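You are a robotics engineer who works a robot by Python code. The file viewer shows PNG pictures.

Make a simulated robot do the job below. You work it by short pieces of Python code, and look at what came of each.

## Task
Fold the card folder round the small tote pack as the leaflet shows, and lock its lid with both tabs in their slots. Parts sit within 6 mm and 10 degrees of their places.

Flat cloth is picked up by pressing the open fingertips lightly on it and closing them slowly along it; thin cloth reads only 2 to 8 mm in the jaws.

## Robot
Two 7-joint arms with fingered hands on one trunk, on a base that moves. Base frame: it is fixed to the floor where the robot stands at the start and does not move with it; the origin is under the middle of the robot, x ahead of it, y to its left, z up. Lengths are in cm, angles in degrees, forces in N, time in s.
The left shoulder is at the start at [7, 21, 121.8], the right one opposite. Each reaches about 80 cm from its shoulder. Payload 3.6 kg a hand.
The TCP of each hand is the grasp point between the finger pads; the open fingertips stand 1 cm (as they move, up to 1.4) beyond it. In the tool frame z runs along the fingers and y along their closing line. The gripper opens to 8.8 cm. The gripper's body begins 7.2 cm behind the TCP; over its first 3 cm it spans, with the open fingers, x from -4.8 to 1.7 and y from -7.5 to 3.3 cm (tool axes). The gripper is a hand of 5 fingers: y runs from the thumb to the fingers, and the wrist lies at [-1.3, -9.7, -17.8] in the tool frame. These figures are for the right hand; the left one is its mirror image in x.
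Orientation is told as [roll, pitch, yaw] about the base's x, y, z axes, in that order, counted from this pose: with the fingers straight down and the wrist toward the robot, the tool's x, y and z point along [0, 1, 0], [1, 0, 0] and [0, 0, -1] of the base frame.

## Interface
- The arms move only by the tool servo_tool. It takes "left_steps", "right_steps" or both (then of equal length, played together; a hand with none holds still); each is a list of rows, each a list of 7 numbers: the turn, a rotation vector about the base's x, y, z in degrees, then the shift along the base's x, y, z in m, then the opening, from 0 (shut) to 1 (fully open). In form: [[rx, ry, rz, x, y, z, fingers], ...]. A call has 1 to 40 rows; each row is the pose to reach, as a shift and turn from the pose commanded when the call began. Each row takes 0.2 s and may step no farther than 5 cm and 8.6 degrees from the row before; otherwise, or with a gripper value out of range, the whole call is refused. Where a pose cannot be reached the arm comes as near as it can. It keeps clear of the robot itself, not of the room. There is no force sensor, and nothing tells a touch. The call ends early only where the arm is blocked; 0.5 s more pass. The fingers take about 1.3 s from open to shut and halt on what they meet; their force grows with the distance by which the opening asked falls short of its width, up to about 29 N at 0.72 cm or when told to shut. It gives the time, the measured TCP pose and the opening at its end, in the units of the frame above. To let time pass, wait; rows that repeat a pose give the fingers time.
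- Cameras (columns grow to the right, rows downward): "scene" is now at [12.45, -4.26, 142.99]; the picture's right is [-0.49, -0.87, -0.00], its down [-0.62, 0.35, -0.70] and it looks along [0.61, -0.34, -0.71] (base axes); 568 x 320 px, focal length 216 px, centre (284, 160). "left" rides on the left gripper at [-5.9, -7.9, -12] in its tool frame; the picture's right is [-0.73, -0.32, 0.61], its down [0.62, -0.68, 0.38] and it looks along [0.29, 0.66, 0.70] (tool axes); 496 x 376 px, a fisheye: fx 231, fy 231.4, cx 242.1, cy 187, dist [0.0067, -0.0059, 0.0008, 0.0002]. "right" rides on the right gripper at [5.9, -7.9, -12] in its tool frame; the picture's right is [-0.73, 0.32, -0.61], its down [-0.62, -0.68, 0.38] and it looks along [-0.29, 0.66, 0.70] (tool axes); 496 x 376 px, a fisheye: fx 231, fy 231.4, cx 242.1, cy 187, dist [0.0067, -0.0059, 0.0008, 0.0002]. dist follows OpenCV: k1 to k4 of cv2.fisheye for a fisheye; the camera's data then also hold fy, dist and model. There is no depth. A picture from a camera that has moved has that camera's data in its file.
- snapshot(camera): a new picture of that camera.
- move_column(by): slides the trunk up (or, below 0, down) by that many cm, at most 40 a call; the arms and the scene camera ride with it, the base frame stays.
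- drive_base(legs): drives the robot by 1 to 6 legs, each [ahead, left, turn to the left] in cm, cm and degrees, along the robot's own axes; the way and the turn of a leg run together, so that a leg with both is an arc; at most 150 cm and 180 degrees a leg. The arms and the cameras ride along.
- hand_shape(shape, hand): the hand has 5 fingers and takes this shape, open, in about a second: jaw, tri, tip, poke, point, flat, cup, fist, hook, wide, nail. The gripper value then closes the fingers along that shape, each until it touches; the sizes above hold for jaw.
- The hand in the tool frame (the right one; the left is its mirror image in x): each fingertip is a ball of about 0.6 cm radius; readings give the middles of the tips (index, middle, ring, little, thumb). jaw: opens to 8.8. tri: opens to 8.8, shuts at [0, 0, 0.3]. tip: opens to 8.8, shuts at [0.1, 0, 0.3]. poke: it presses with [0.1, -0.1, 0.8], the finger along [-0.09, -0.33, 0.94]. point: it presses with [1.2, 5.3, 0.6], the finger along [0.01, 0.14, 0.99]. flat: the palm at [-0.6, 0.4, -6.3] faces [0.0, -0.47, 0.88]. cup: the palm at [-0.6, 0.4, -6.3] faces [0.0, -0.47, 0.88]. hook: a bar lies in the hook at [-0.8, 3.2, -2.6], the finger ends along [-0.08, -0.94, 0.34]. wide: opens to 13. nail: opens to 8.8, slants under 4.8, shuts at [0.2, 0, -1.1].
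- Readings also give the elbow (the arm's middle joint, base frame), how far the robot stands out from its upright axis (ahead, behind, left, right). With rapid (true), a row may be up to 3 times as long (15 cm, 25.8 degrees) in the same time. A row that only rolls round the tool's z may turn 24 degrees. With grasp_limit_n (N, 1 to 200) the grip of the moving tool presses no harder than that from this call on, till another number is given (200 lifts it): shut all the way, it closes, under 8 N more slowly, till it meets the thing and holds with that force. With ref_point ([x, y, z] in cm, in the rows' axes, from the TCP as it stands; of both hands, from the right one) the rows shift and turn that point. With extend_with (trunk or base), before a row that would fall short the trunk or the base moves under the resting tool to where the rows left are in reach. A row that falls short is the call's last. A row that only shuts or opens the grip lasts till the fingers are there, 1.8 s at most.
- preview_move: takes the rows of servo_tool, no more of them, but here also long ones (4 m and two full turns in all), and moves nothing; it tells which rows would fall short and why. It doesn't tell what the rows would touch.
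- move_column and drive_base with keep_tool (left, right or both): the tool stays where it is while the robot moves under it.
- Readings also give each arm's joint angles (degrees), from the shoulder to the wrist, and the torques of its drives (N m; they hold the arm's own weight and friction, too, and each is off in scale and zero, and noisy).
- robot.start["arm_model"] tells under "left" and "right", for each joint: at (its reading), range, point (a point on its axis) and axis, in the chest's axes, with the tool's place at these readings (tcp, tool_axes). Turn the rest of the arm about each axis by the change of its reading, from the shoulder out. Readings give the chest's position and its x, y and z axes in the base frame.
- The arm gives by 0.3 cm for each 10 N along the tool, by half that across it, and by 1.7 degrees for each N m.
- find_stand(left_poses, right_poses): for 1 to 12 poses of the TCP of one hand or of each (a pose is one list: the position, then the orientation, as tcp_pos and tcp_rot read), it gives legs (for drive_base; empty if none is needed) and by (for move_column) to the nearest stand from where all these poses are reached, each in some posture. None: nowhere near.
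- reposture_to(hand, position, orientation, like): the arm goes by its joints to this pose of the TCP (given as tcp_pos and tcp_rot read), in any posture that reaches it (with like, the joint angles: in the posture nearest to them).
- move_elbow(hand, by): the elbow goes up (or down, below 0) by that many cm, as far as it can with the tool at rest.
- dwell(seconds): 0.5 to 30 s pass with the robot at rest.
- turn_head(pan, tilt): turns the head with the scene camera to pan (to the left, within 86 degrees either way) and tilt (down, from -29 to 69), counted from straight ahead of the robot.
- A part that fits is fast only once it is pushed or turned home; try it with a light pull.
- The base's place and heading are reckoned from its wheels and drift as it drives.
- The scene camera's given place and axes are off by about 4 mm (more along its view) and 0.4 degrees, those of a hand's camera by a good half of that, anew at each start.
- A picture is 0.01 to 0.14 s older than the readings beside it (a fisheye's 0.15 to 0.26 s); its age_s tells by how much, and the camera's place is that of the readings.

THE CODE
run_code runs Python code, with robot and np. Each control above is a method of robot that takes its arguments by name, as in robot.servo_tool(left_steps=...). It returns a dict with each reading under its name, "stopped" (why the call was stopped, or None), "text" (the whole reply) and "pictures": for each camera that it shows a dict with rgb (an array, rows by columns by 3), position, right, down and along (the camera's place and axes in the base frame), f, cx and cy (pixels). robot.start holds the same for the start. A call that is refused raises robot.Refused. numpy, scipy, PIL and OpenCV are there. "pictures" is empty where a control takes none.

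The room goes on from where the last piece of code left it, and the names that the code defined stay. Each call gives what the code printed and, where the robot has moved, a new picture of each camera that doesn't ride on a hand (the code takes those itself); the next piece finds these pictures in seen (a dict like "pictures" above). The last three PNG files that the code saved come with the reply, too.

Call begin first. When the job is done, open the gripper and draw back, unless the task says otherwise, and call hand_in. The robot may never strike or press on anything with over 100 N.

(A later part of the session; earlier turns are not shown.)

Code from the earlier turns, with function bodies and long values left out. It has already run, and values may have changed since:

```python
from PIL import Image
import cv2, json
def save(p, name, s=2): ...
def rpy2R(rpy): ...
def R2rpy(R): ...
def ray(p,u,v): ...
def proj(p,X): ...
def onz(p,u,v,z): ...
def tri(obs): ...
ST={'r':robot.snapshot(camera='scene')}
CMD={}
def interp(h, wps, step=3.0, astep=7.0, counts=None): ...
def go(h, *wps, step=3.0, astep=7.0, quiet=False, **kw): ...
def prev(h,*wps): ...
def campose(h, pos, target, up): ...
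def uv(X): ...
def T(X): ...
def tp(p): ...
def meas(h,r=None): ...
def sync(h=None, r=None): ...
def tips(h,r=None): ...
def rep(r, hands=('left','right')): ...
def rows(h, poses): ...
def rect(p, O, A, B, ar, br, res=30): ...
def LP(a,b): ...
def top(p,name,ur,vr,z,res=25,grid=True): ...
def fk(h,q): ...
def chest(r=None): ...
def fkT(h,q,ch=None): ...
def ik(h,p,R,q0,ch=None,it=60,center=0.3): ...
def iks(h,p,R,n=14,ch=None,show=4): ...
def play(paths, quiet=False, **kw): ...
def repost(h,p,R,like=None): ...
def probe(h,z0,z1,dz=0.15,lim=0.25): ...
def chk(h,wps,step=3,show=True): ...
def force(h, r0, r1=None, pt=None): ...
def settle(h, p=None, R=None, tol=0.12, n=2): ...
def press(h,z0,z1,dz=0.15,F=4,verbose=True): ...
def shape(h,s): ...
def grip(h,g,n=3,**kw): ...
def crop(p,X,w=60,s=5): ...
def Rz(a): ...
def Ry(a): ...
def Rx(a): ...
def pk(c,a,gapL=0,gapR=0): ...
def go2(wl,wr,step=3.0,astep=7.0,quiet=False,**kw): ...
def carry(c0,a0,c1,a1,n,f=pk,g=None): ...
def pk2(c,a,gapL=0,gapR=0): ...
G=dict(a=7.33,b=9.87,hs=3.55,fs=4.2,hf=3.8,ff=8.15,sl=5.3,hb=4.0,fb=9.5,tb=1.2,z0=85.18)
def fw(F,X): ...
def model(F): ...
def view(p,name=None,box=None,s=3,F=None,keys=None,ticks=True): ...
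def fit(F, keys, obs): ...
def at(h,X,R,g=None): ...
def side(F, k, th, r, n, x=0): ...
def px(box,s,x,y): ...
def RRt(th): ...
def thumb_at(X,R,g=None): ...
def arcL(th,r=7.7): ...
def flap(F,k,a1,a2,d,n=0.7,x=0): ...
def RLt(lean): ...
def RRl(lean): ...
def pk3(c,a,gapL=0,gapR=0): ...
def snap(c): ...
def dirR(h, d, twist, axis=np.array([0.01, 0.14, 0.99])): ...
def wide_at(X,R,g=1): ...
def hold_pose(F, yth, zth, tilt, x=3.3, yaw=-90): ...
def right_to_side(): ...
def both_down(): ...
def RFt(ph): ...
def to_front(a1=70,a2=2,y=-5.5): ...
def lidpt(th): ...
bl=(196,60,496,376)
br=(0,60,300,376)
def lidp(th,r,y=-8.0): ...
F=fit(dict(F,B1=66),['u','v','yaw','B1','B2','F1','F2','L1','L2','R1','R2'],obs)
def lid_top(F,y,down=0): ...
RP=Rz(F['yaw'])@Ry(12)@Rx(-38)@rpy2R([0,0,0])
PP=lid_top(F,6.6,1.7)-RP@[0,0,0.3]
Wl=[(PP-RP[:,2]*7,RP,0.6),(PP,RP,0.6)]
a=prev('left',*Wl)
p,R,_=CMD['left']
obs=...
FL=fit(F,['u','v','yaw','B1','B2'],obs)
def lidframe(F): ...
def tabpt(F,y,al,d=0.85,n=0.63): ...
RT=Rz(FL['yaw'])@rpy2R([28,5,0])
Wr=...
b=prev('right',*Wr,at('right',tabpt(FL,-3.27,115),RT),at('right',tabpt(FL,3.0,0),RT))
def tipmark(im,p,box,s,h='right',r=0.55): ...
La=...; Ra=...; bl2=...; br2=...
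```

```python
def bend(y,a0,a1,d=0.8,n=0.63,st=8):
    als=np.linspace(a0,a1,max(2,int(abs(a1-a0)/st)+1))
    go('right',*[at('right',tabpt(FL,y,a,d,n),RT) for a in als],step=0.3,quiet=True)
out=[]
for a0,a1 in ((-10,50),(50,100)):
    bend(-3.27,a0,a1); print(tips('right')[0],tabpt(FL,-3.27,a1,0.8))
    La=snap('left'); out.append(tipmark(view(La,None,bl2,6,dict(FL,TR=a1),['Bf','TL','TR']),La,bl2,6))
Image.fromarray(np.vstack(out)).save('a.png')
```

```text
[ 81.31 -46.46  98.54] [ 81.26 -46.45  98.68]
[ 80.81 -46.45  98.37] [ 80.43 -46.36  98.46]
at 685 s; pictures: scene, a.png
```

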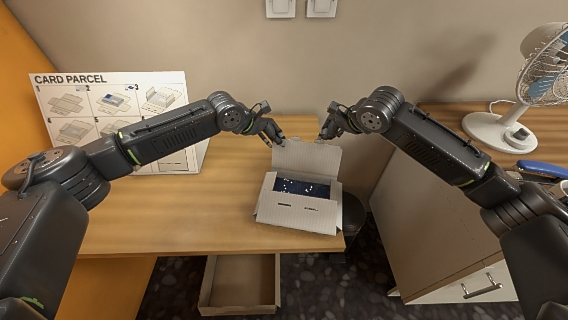

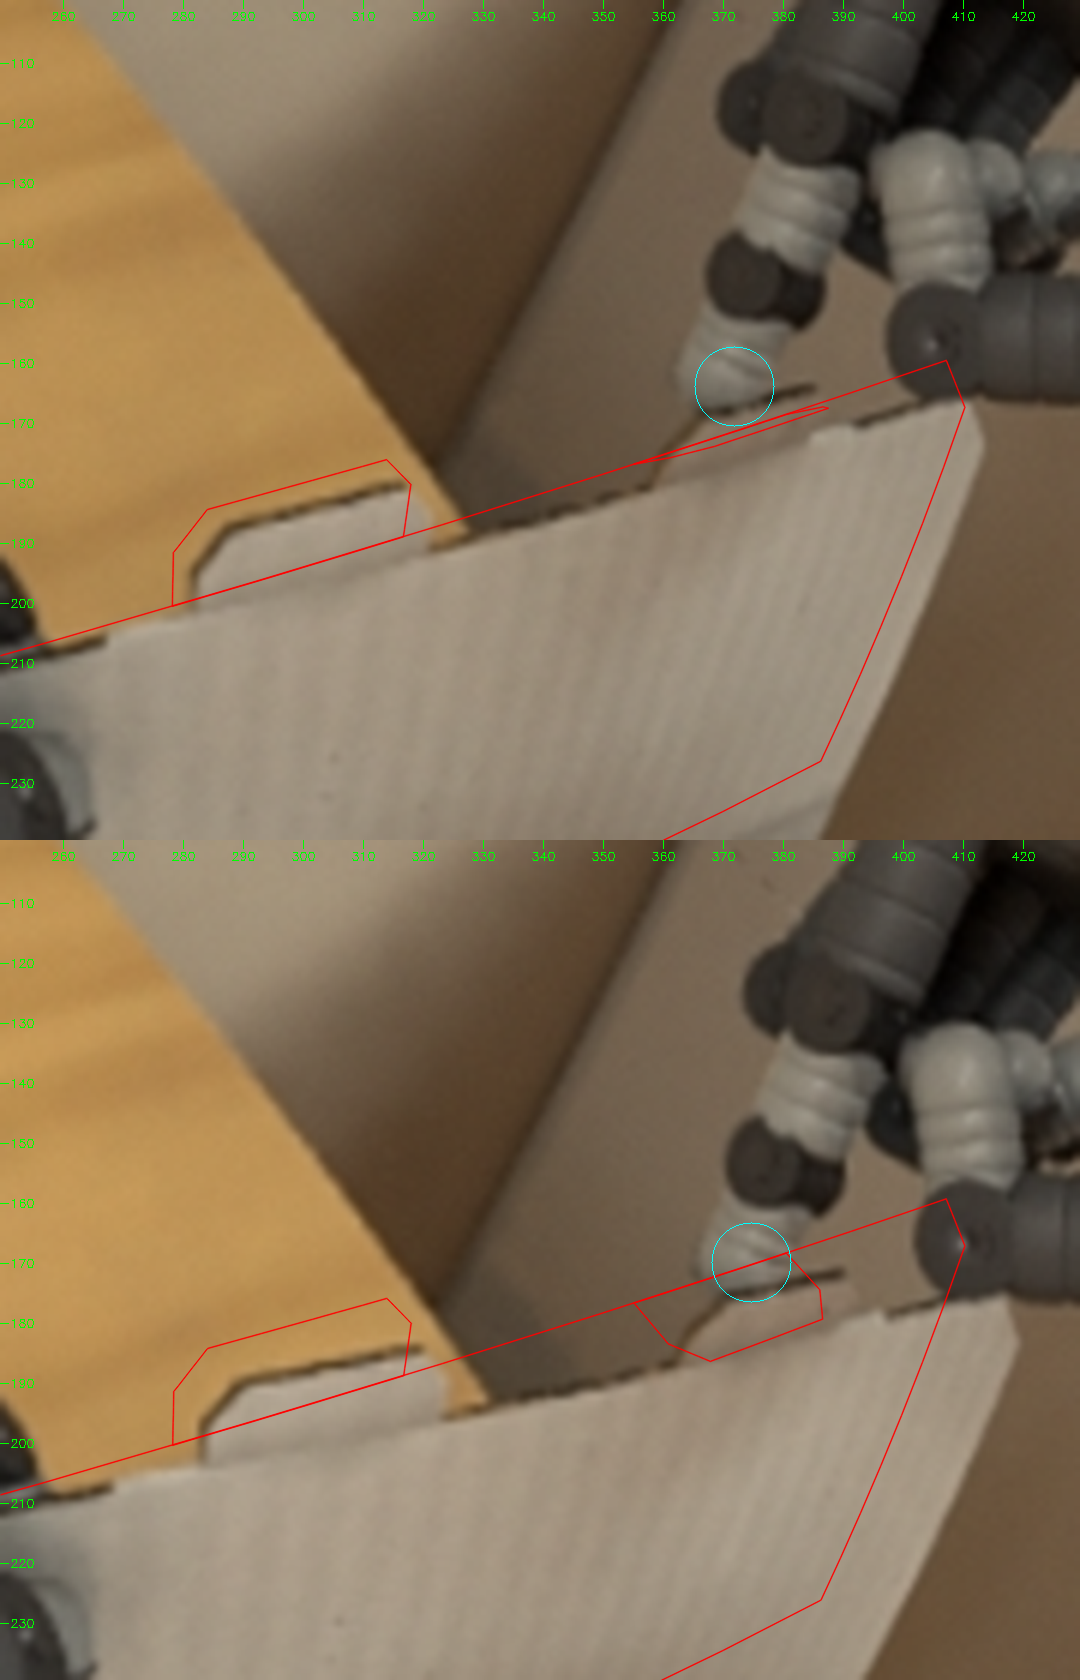

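```python
go('right',(CMD['right'][0]+[0.6,0,0.6],None,None),(CMD['right'][0]+[1.5,0,3],None,None),step=0.5,quiet=True)
go('right',([72,-58,102],rpy2R([25,0,10]),1),quiet=True)
grip('left',0.5,4)
go('left',(CMD['left'][0]-CMD['left'][1][:,2]*6,None,None),([72,-27,102],rpy2R([-20,0,-10]),0.5),quiet=True)
F.update(u=67.6,v=-40.2,yaw=-12.5)
La=snap('left'); Ra=snap('right'); view(La,'left.png',bl,4,F); view(Ra,'right.png',br,4,F);
```

```text
at 693 s; pictures: scene, left.png, right.png
```

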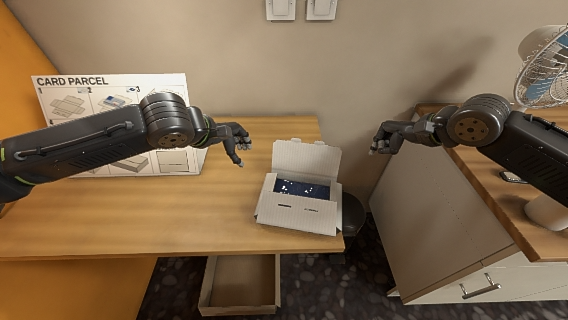

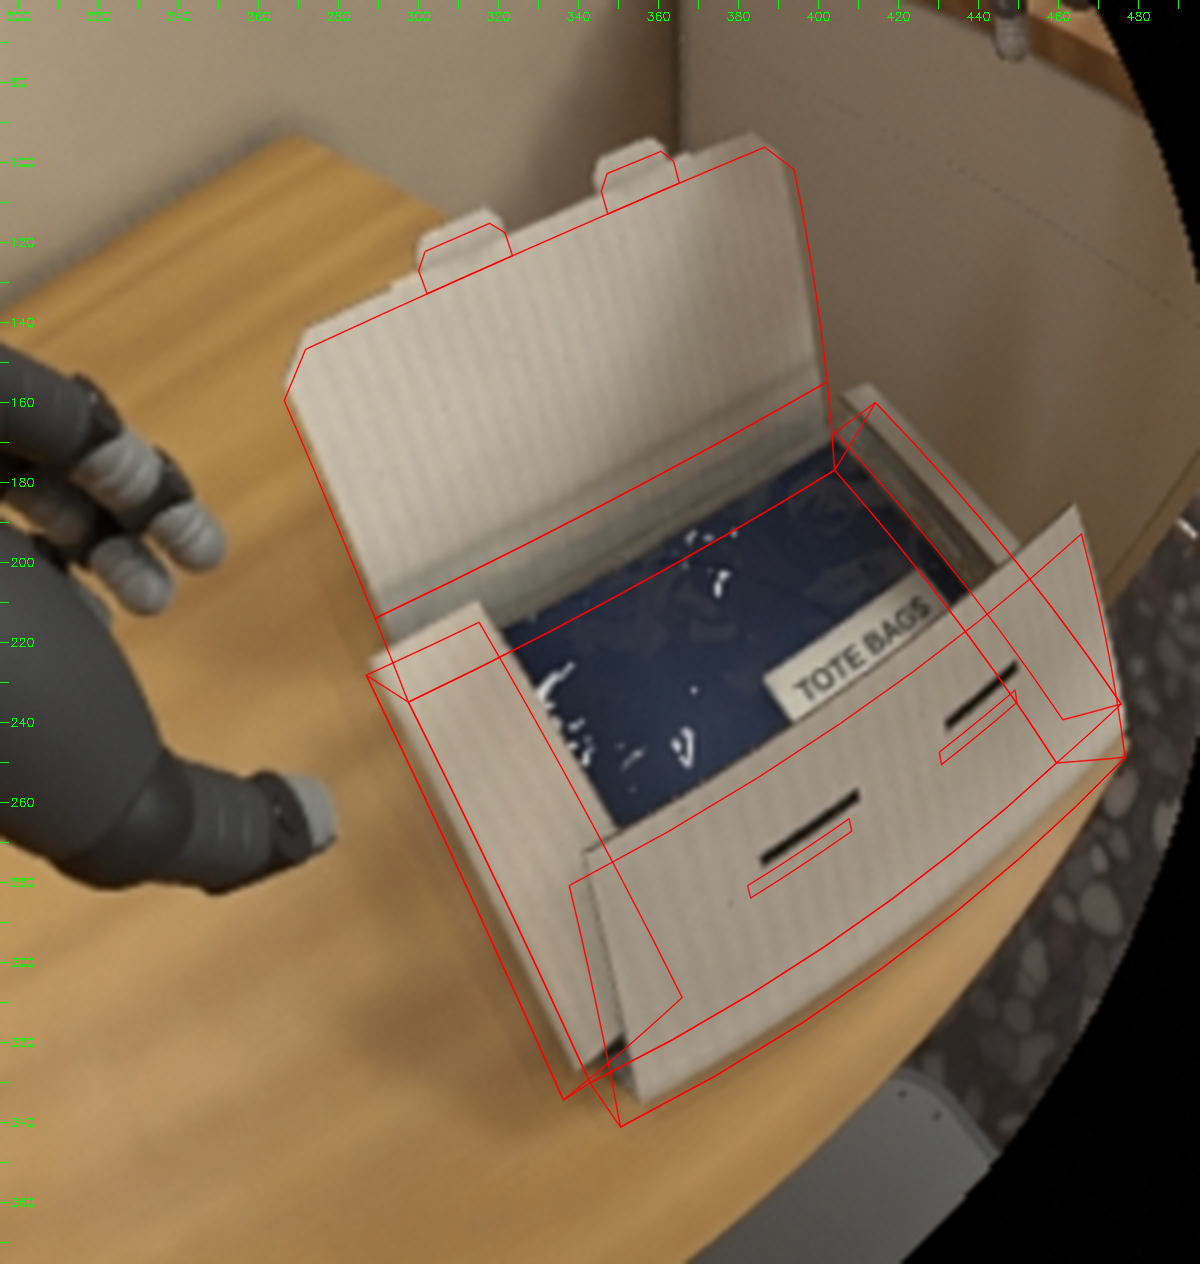

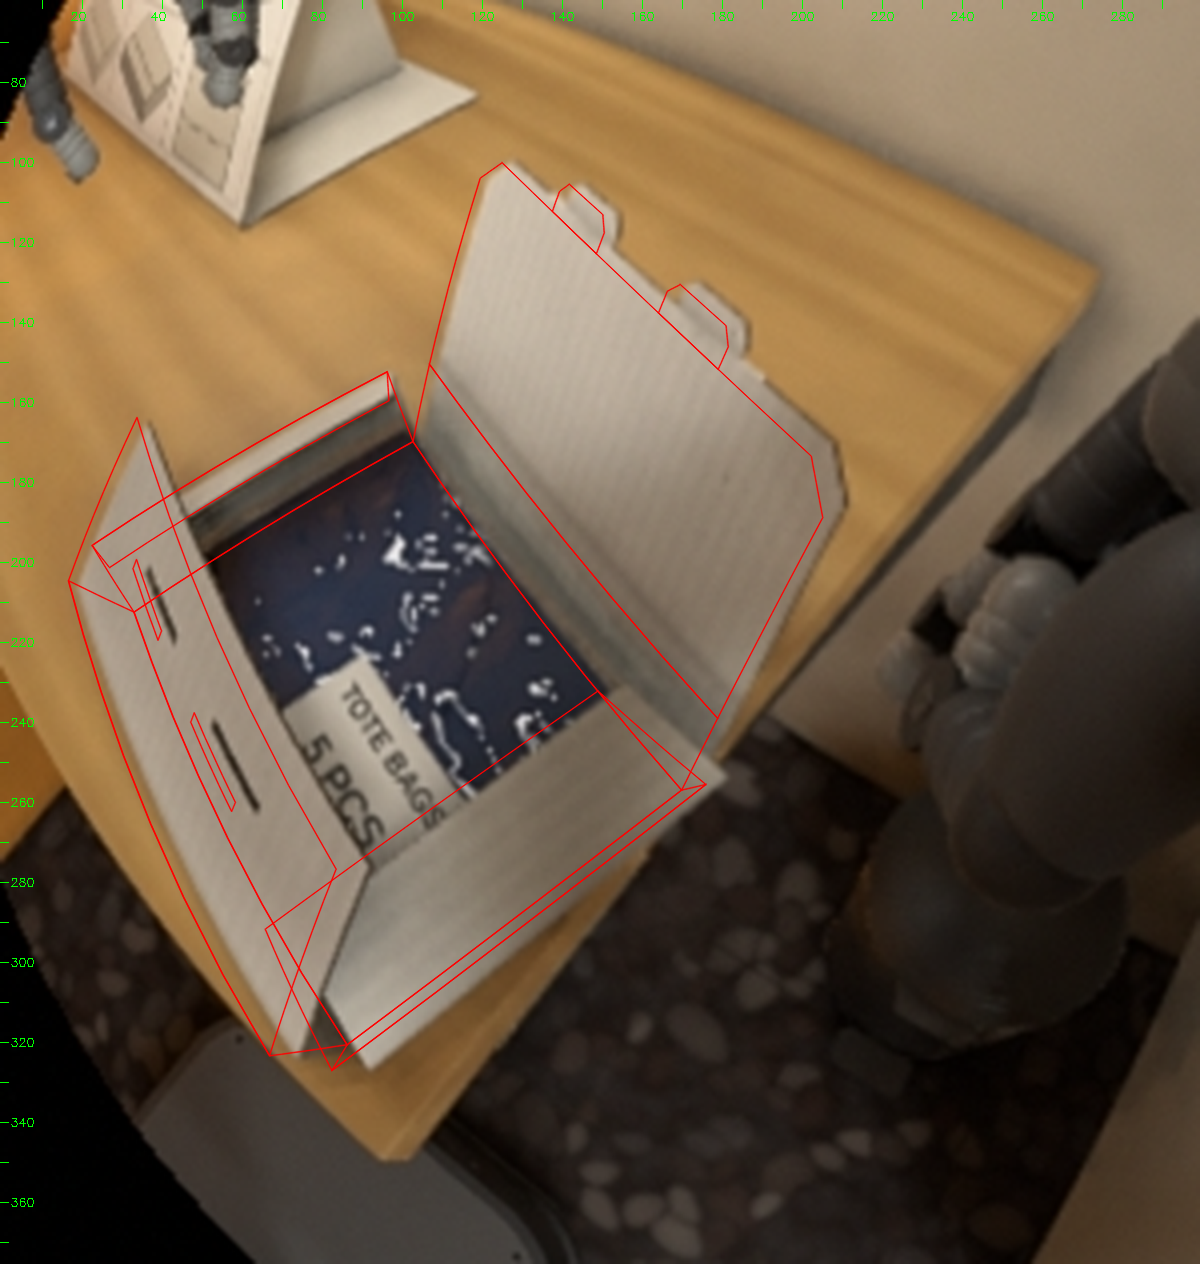

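```python
obs=[(La,'Bf',1,*px(bl,4,285,382)),(La,'Bf',2,*px(bl,4,304,328)),(La,'Bf',3,*px(bl,4,753,131)),(La,'Bf',4,*px(bl,4,786,153)),(La,'Ff',1,*px(bl,4,584,852)),(La,'Ff',2,*px(bl,4,1076,504)),(La,'Ff',0,*px(bl,4,642,1102)),(La,'Lf',0,*px(bl,4,580,1072)),(La,'Lf',2,*px(bl,4,477,600)),(La,'Lf',3,*px(bl,4,370,657)),(La,'Rf',3,*px(bl,4,868,382)),(La,'Rf',2,*px(bl,4,838,397)),
(Ra,'Bf',1,*px(br,4,486,178)),(Ra,'Bf',2,*px(br,4,513,161)),(Ra,'Bf',3,*px(br,4,835,442)),(Ra,'Bf',4,*px(br,4,847,503)),(Ra,'Ff',1,*px(br,4,146,421)),(Ra,'Ff',2,*px(br,4,372,866)),(Ra,'Ff',3,*px(br,4,298,1057)),(Ra,'Rf',0,*px(br,4,371,1070)),(Ra,'Rf',2,*px(br,4,624,684)),(Ra,'Rf',3,*px(br,4,727,777)),(Ra,'Lf',3,*px(br,4,391,371))]
F=fit(F,['u','v','yaw','B1','B2','F1','F2','L1','L2','R1','R2'],obs)
def pinch_pose(F,y,down=1.6,lean=30,pitch=14):
    R=Rz(F['yaw'])@Ry(pitch)@Rx(-lean)@rpy2R([0,0,0]); return lid_top(F,y,down)-R@[0,0,0.3],R
PP,RP=pinch_pose(F,0.0)
F2_=dict(F,u=69.5,v=-39.5,yaw=0.0); PP2,RP2=pinch_pose(F2_,0.0)
a=prev('left',(PP-RP[:,2]*7,RP,0.6),(PP,RP,0.6),(PP2,RP2,0))
if 'every row' in a['text']:
    go('left',(PP-RP[:,2]*8,RP,0.5),(PP-RP[:,2]*4,RP,0.5),quiet=True); settle('left'); go('left',(PP,RP,0.5),step=1,quiet=True)
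    play({'left':[(PP,RP,g) for g in (0.35,0.2,0.1,0.05,0,0,0)]},grasp_limit_n=22)
    go('left',(PP2,RP2,0),step=0.4,astep=1.5)
    print(ST['r']['left_fingertips']); F=F2_
    La=snap('left'); Ra=snap('right'); bl2=(200,120,440,320); br2=(40,40,280,220)
    view(La,'left.png',bl2,5,F,['Bf','TL','TR']); view(Ra,'right.png',br,4,F)
```

```text
{'u': 68.13, 'v': -40.82, 'yaw': -11.27, 'B1': 66.81, 'B2': -0.92, 'F1': 68.04, 'F2': 69.37, 'L1': 73.16, 'L2': 73.65, 'R1': 67.89, 'R2': 78.95} res [ 0.3  1.6  0.6  2.3  0.2  0.7 -0.8  0.6 -0.5  1.4 -0.5 -0.1 -1.4 -0.3  0.1  0.8 -0.1  0.2  0.3  0.6 -0.6  0.4 -0.5  0.3  1.1 -0.5  0.  -0.1  0.6  1.2  0.6
  1.1  0.7 -0.4 -0.2  0.4  1.   0.6 -1.3  0.5  1.5 -0.4  1.7 -0.7  1.9  0.2]
every row is in reach
left fingertips at the last pose, as now bent (base frame): [[62.7, -68.9, 95.8], [63.0, -67.7, 95.1], [63.4, -66.4, 94.6], [64.3, -65.0, 94.8], [57.8, -66.4, 96.9]]
t=700.8 stopped=None chestz=118.0
  left pos [ 80.06 -42.92  96.46] rpy [-30.1  14.1 -11.5] gap 0.6 | err [-0.05  0.14  0.14] 0.2deg | q [78.6, 19.1, -81.7, 80.0, 75.3, -57.3, 63.0] elbow [ 59.  -8. 113.]
t=703.4 stopped=None chestz=118.7
  left pos [ 81.71 -39.38  96.35] rpy [-30.   14.   -0.3] gap 0.59 | err [ 0.02 -0.03  0.03] 0.3deg | q [78.0, 24.1, -82.4, 84.2, 68.1, -57.5, 75.6] elbow [ 58.  -5. 113.]
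[[-0.3, 0.72, 0.24], [0.8, 0.66, 0.19], [2.4, 0.55, 0.0], [3.58, 0.57, -1.02], [-0.13, -0.03, 0.04]]
at 703 s; pictures: scene, left.png, right.png
```

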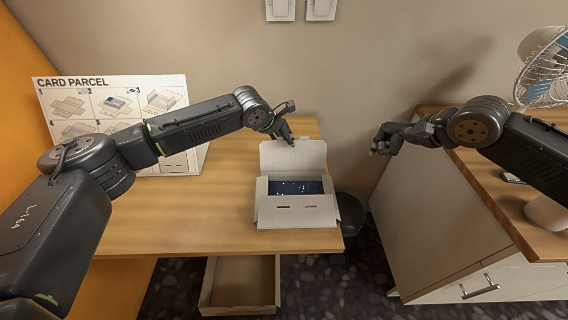

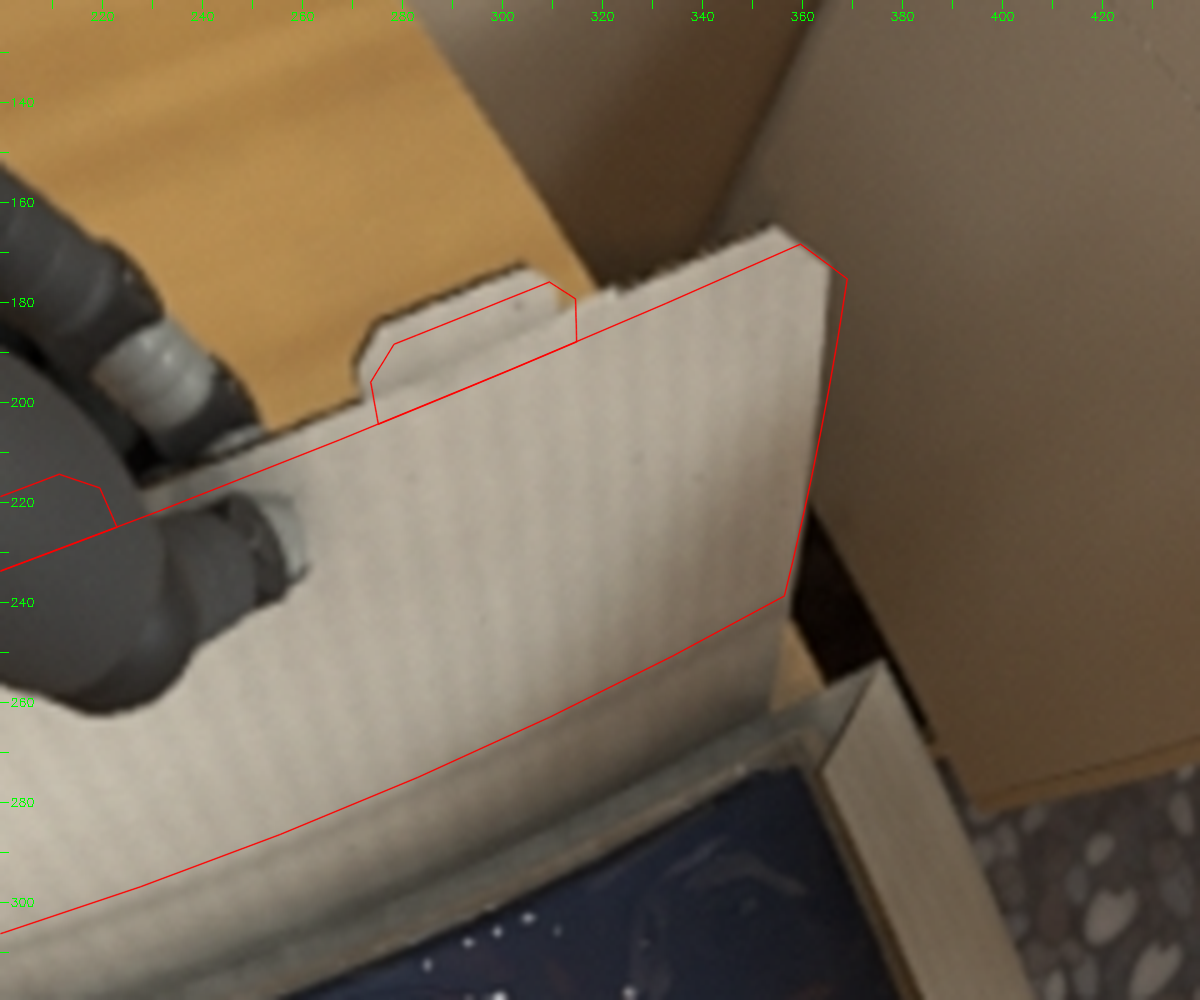

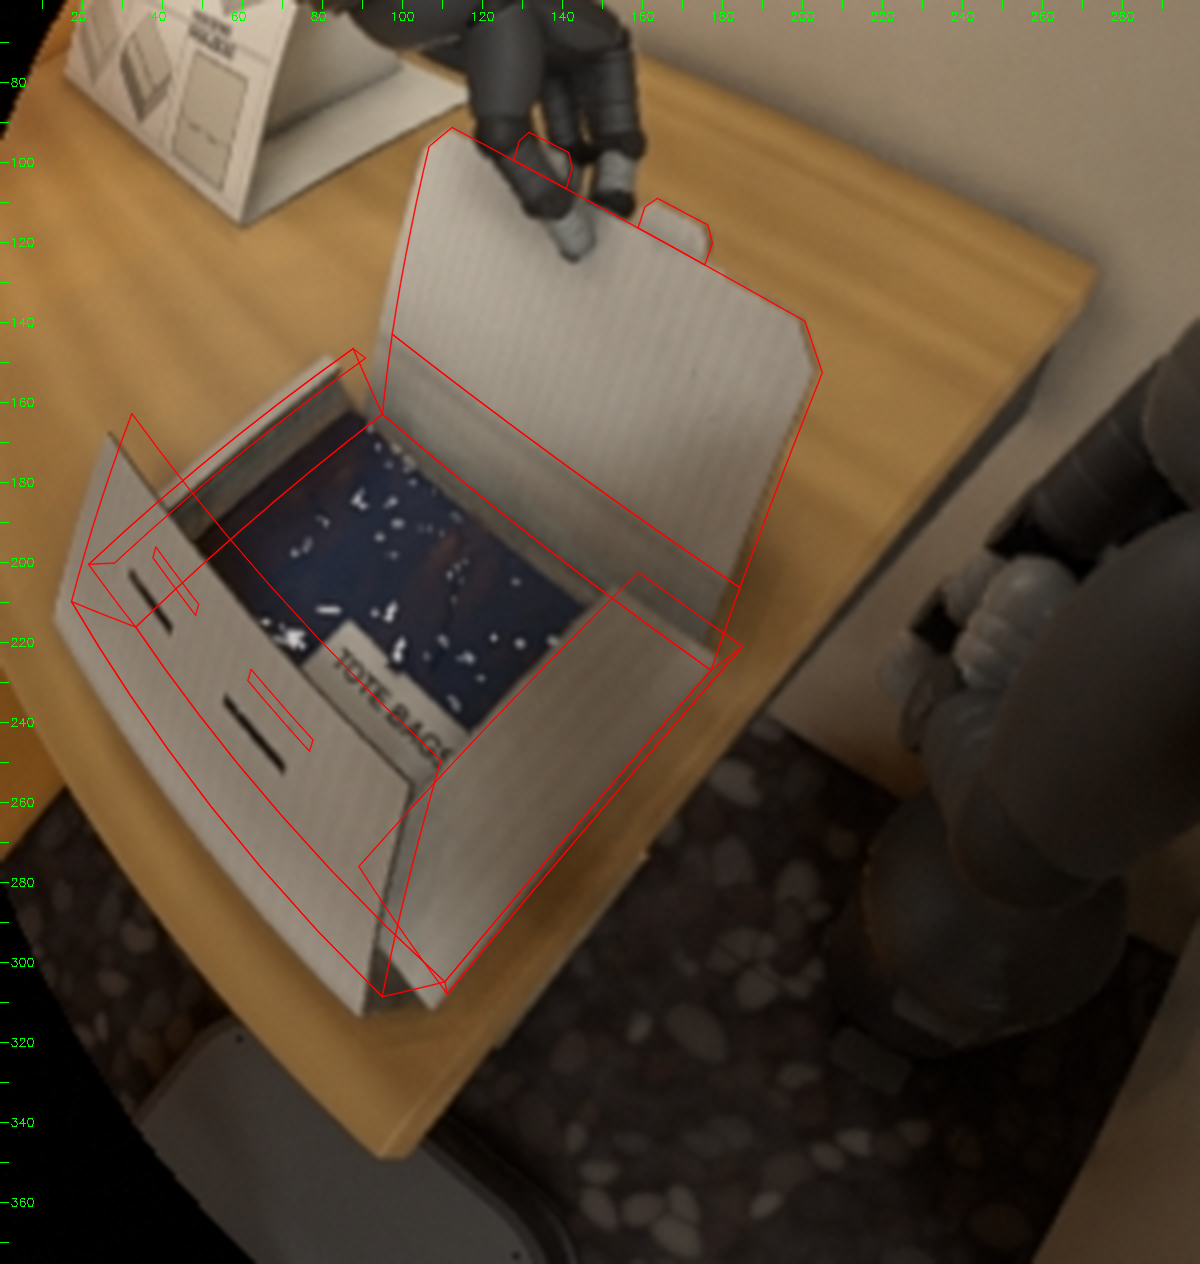

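```python
La=snap('left'); Ra=snap('right'); Sa=snap('scene')
F1_=dict(F); F1_.update(u=68.7,v=-39.1,yaw=0,B1=63,B2=0)
view(La,'a.png',(0,0,496,376),2,F1_)
view(Ra,'b.png',(0,0,496,376),2,F1_)
view(Sa,'c.png',(150,60,450,280),4,F1_)
print(CMD['left'][0],R2rpy(CMD['left'][1]),CMD['right'][0],R2rpy(CMD['right'][1]))
print(tips('left'),tips('right'))
```

```text
[ 81.7  -39.35  96.32] [-30.  14.   0.] [ 72. -58. 102.] [25.  0. 10.]
[[ 82.4  -39.76  96.12]
 [ 82.22 -38.78  95.64]
 [ 81.97 -37.3   95.05]
 [ 82.07 -35.77  95.33]
 [ 81.69 -39.51  96.39]] [[ 71.79 -57.88 101.88]
 [ 72.07 -60.48 105.34]
 [ 72.11 -62.06 105.5 ]
 [ 72.18 -63.17 105.5 ]
 [ 71.85 -59.13 105.6 ]]
at 703 s; pictures: a.png, b.png, c.png
```

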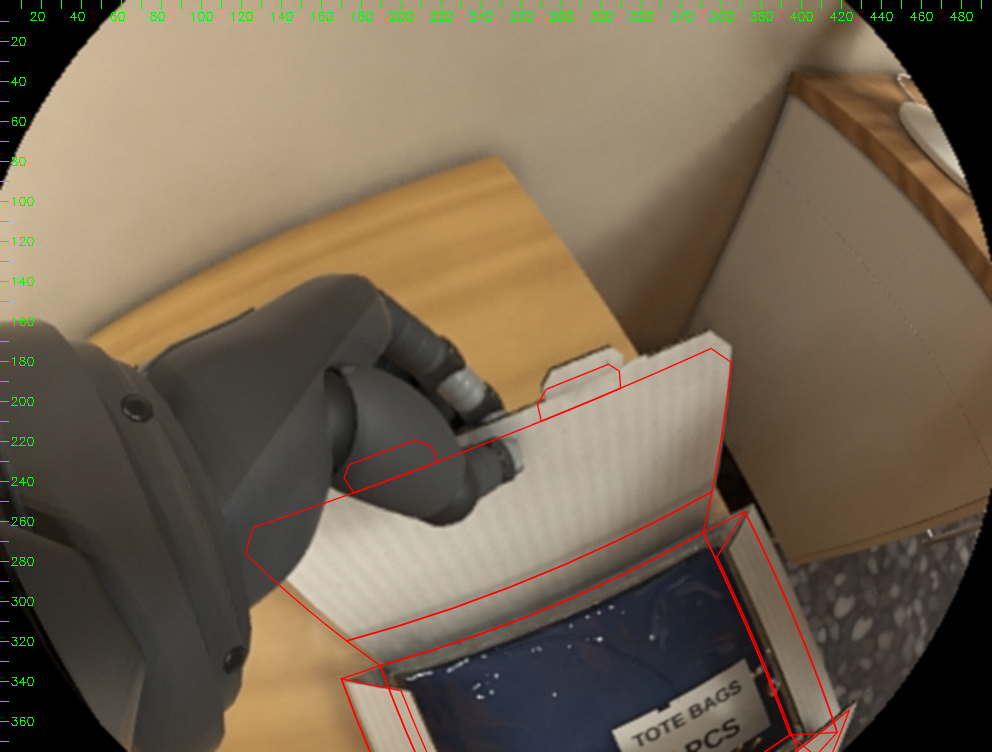

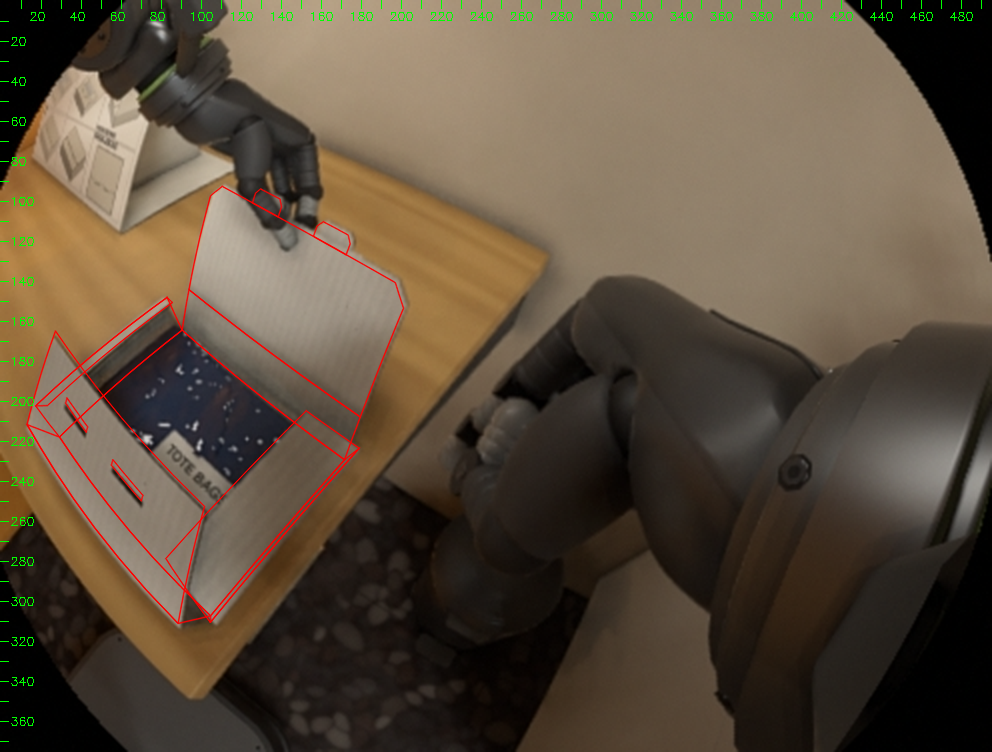

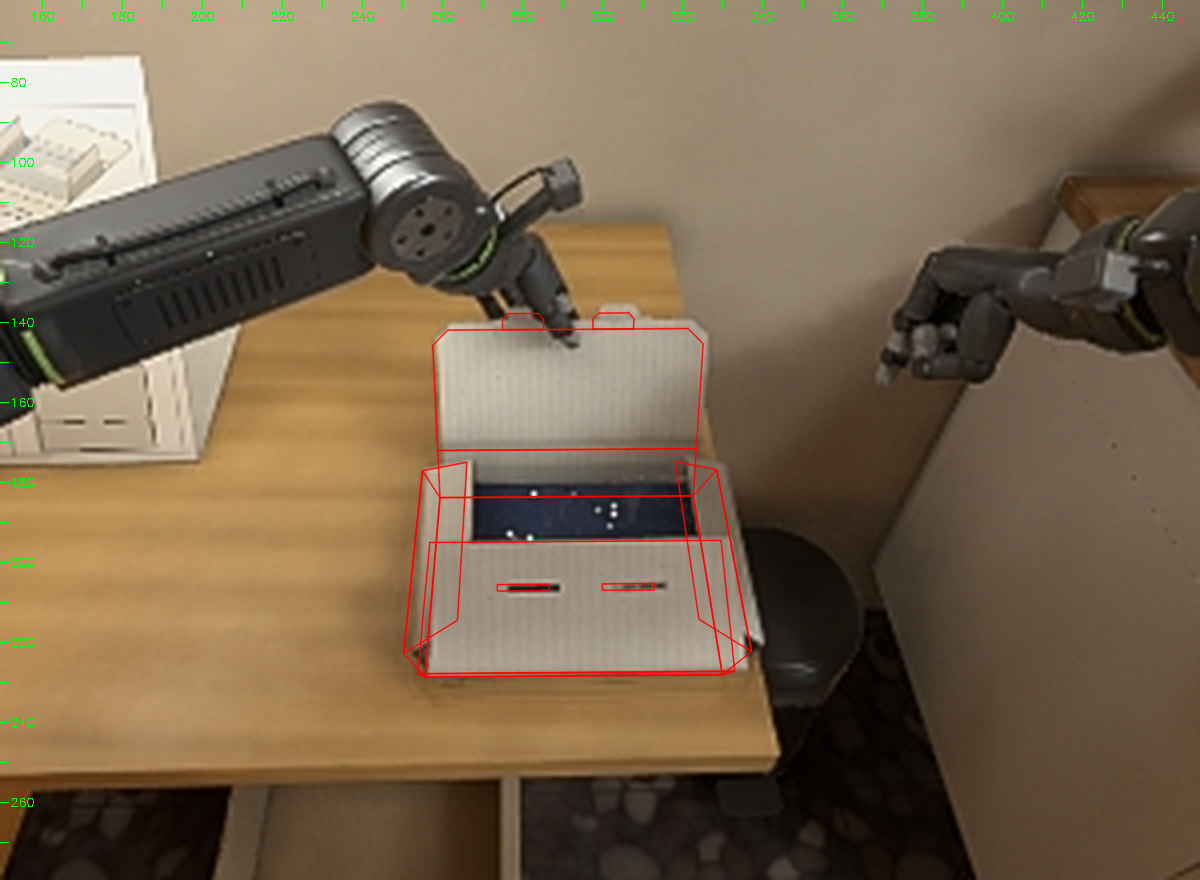

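```python
bl2=(240,140,400,300)
view(La,'a.png',bl2,7)
bR=(0,80,220,330)
view(Ra,'b.png',bR,5)
bS=(240,125,350,240)
view(Sa,'c.png',bS,9)
```

```text
at 703 s; pictures: a.png, b.png, c.png
```

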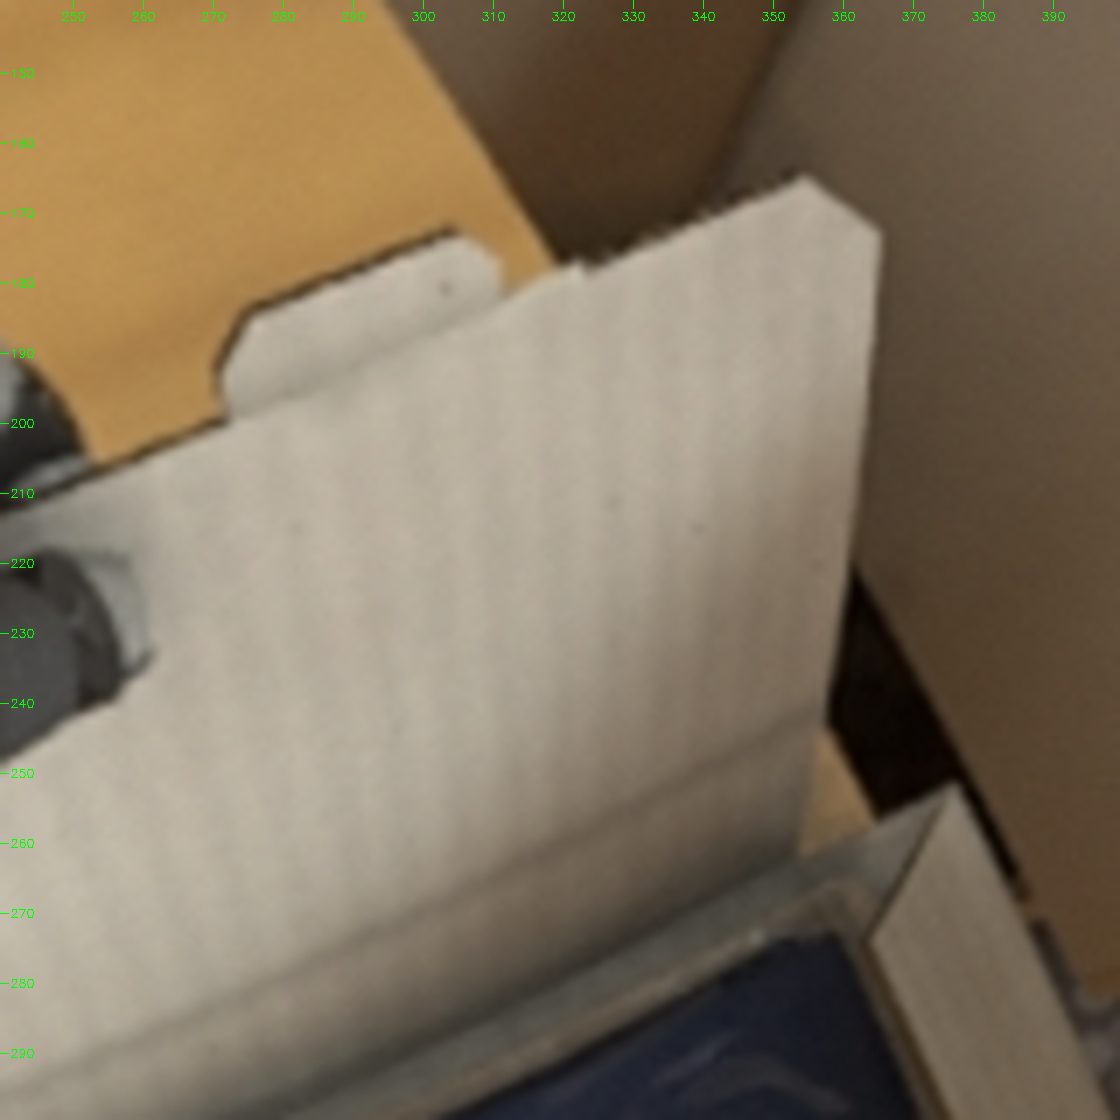

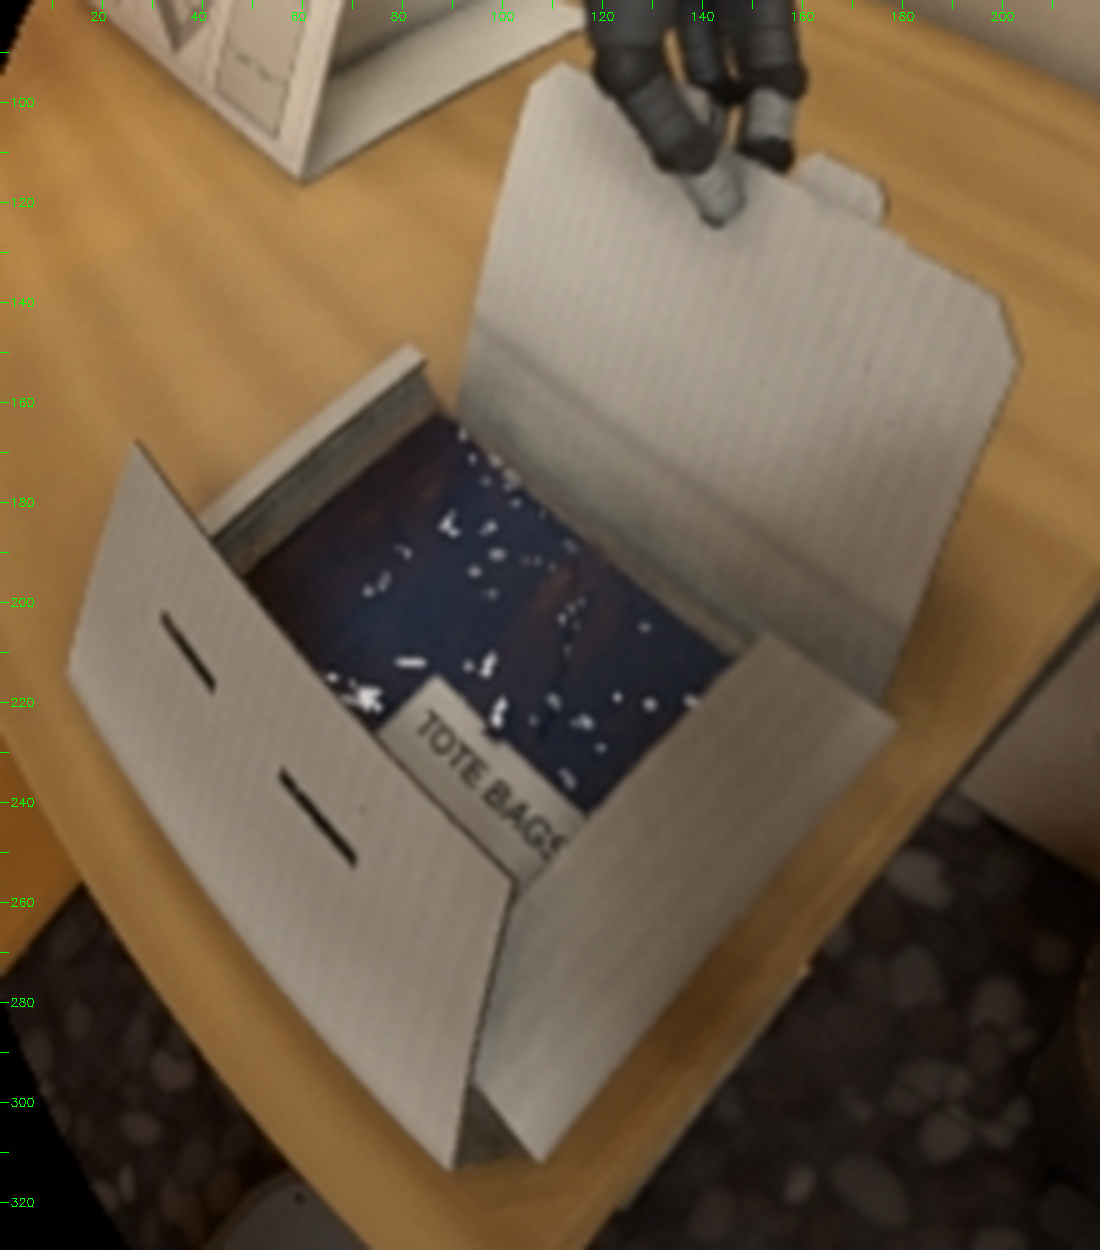

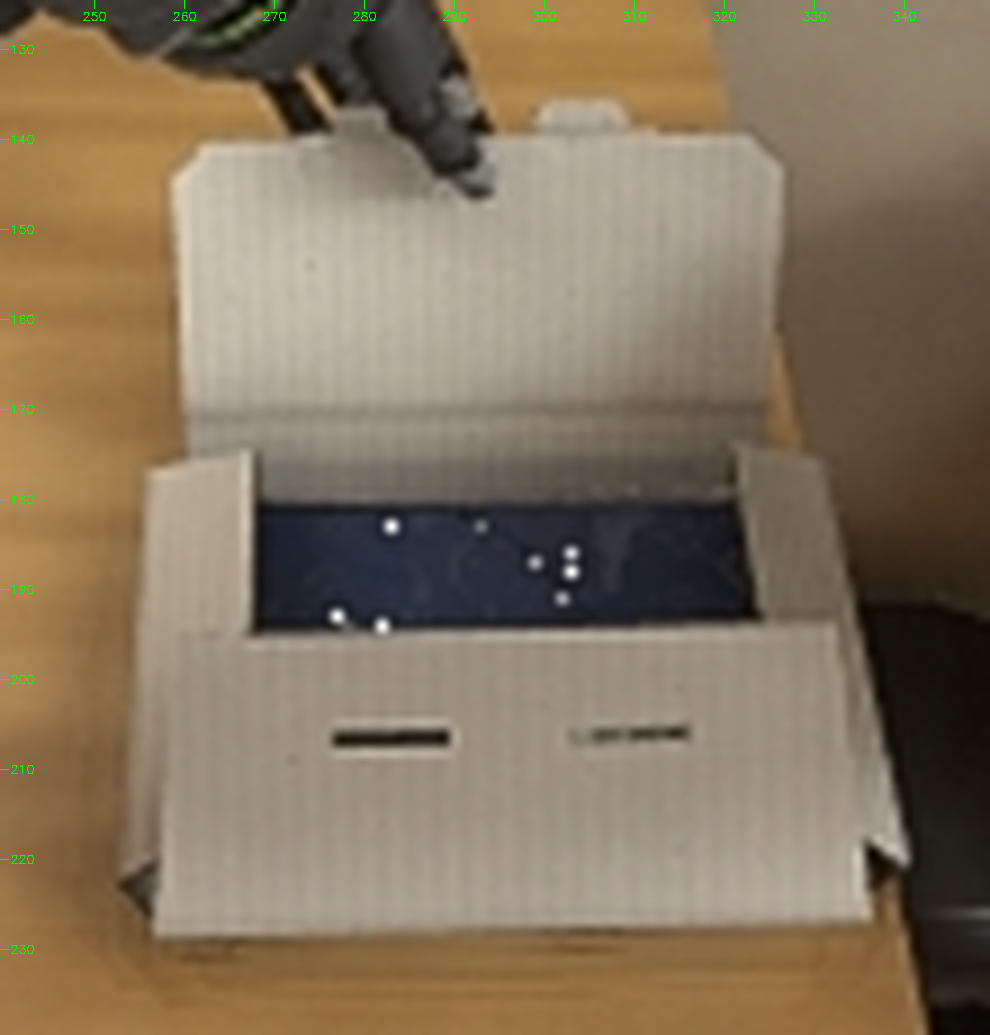

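```python
l=lambda x,y:(La,)+px(bl2,7,x,y); r_=lambda x,y:(Ra,)+px(bR,5,x,y); s_=lambda x,y:(Sa,)+px(bS,9,x,y)
for n,o in {'tab base in':[l(228,417),r_(797,185)],'tab base out':[l(503,298),r_(878,228)],'tip in':[l(248,312),r_(820,153)],'tip out':[l(455,232),r_(872,178)],'topR':[l(805,175),r_(998,298)],'chamR':[l(882,237),r_(1021,362)],'topR3':[l(805,175),r_(998,298),s_(750,135)],'topL':[r_(563,62),s_(205,143)],'Rw back top':[l(958,783),r_(900,725)]}.items():
    X,e=tri(o); print(n,np.round(X,2),e)
def O(c,k,i,x,y):
    p,a,b=c(x,y); return (p,k,i,a,b)
obs=[O(l,'TR',0,228,417),O(l,'TR',5,503,298),O(l,'Bf',3,805,175),O(l,'Bf',4,882,237),O(l,'Bf',5,828,712),
     O(r_,'TR',0,797,185),O(r_,'TR',5,878,228),O(r_,'Bf',3,998,298),O(r_,'Bf',4,1021,362),O(r_,'Bf',2,563,62),O(r_,'Bf',1,530,92),O(r_,'Bf',0,475,315),
     O(l,'Rw',2,958,783),O(r_,'Rw',2,900,725),O(r_,'Rw',1,542,1162),O(r_,'Fw',2,452,1170),O(r_,'Fw',1,66,672),O(r_,'Ff',1,135,440),O(r_,'Ff',2,515,882),O(r_,'Rf',2,768,632),
     O(s_,'Fw',1,155,935),O(s_,'Fw',2,872,918),O(s_,'Bf',3,750,135),O(s_,'Bf',2,205,143)]
FL=fit(F1_,['u','v','yaw','B1','B2','R1','R2','F1','F2'],obs)
print(lidframe(FL))
```

```text
tab base in [ 82.58 -41.2   97.42] [array([-0.1,  2.6]), array([ 1.1, -0.7])]
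tab base out [ 82.57 -44.13  97.53] [array([-0.1,  2.9]), array([ 1.3, -0.9])]
tip in [ 83.05 -41.57  98.4 ] [array([-0.1,  2.8]), array([ 1.1, -0.8])]
tip out [ 82.89 -43.57  98.65] [array([-0.1,  3.2]), array([ 1.3, -1. ])]
topR [ 82.57 -47.96  97.43] [array([-0.1,  2.5]), array([ 1.2, -0.9])]
chamR [ 82.   -49.16  96.41] [array([-0. ,  1.3]), array([ 0.7, -0.5])]
topR3 [ 82.56 -48.05  97.52] [array([1.3, 1.5]), array([ 1.8, -1.1]), array([-0.6,  0.4])]
topL [ 82.4  -30.63  97.44] [array([ 0.4, -0.7]), array([-0. ,  0.4])]
Rw back top [ 75.97 -50.66  88.88] [array([-0.1,  2. ]), array([ 1.4, -0.7])]
{'u': 69.01, 'v': -39.48, 'yaw': 0.16, 'B1': 64.42, 'B2': -3.44, 'R1': 68.27, 'R2': 92.26, 'F1': 62.28, 'F2': 73.11} res [-0.5  3.  -1.3  4.1 -0.4  2.6 -1.1  1.2 -0.7  0.4  1.8  1.1  2.1  1.6  2.8  1.4  2.1  1.3  2.2  0.7  2.6 -0.6  1.3  1.8 -3.5 -0.5  3.1 -1.4  0.8 -1.3  1.4
  0.3  1.3  0.2  0.  -0.4  0.2  0.5  1.1  0.6 -1.2  0.  -1.7  1.1 -0.5  1.1  0.4  0.7]
(array([ 82.68, -39.44,  97.1 ]), array([0.49, 0.  , 0.87]), array([-0.87, -0.  ,  0.49]), array([-0.,  1.,  0.]))
at 703 s; pictures: none, as the robot has not moved
```

```python
def mkLF(O,ang,yaw):
    t=np.radians(ang); Rf=Rz(yaw)
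    return (np.array(O,float), Rf@np.array([np.cos(t),0,np.sin(t)]), Rf@np.array([-np.sin(t),0,np.cos(t)]), Rf@np.array([0,1.,0]))
LF=mkLF([82.55,-39.4,97.4],62,0)
def tp2(y,al,d=0.8,n=0.65):
    O,e1,e2,ey=LF; a=np.radians(al)
    return O+ey*y+(d*np.cos(a)+n*np.sin(a))*e1+(d*np.sin(a)-n*np.cos(a))*e2
def bend2(y,a0,a1,d=0.8,n=0.65,st=8):
    als=np.linspace(a0,a1,max(2,int(abs(a1-a0)/st)+1))
    go('right',*[at('right',tp2(y,a,d,n),RT) for a in als],step=0.3,quiet=True)
RT=rpy2R([28,5,0])
w1=at('right',tp2(-9,0,4.5,2.0),RT); w2=at('right',tp2(-3.0,0,3.0,1.6),RT); w3=at('right',tp2(-3.0,0,0.8,1.2),RT)
print(w1[0],w2[0],w3[0])
print(prev('right',w1,w2,w3)['text'][:300])
go('right',w1,w2); go('right',w3,step=0.7)
bt=(220,120,380,280)
def lookt(name='a.png'):
    global La
    La=snap('left'); im=view(La,None,bt,6); im=tipmark(im,La,np.array(bt),6); Image.fromarray(im).save(name)
lookt()
Ra=snap('right'); view(Ra,'b.png',(130,100,330,300),5)
print(tips('right')[0], tp2(-3.0,0,0.8,1.2))
```

```text
[ 86.44 -48.63 100.54] [ 85.38 -42.63  99.4 ] [ 83.99 -42.63  97.65]
every row is in reach
right fingertips at the last pose, as now bent (base frame): [[61.7, -71.1, 97.5], [60.6, -73.7, 100.7], [59.7, -75.0, 100.8], [59.2, -76.1, 100.8], [61.1, -72.5, 101.0]]
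every row is in reach
right fingertips at the last pose, as now bent (base frame): [[61.7, -71.1, 97.5], [60.6, -73.7, 100.7], [59.7, -75.0, 100.8], [59.2, -76.1, 100.8], [61.1, -72.5, 101.0]]
t=705.8 stopped=None chestz=118.2
  right pos [ 85.51 -42.62  99.35] rpy [28.1  5.3  0. ] gap 0.0 | err [ 0.13  0.01 -0.05] 0.3deg | q [68.2, 31.2, -61.8, 86.1, 60.7, -64.3, 59.0] elbow [ 56. -71. 109.]
t=707.1 stopped=None chestz=118.2
  right pos [ 84.   -42.66  97.65] rpy [28.1  5.4 -0. ] gap 0.0 | err [ 0.   -0.03  0.  ] 0.4deg | q [65.5, 33.0, -62.2, 90.0, 58.5, -63.3, 61.3] elbow [ 54. -72. 108.]
[ 83.84 -42.42  97.41] [ 83.99 -42.4   97.54]
at 707 s; pictures: scene, a.png, b.png
```

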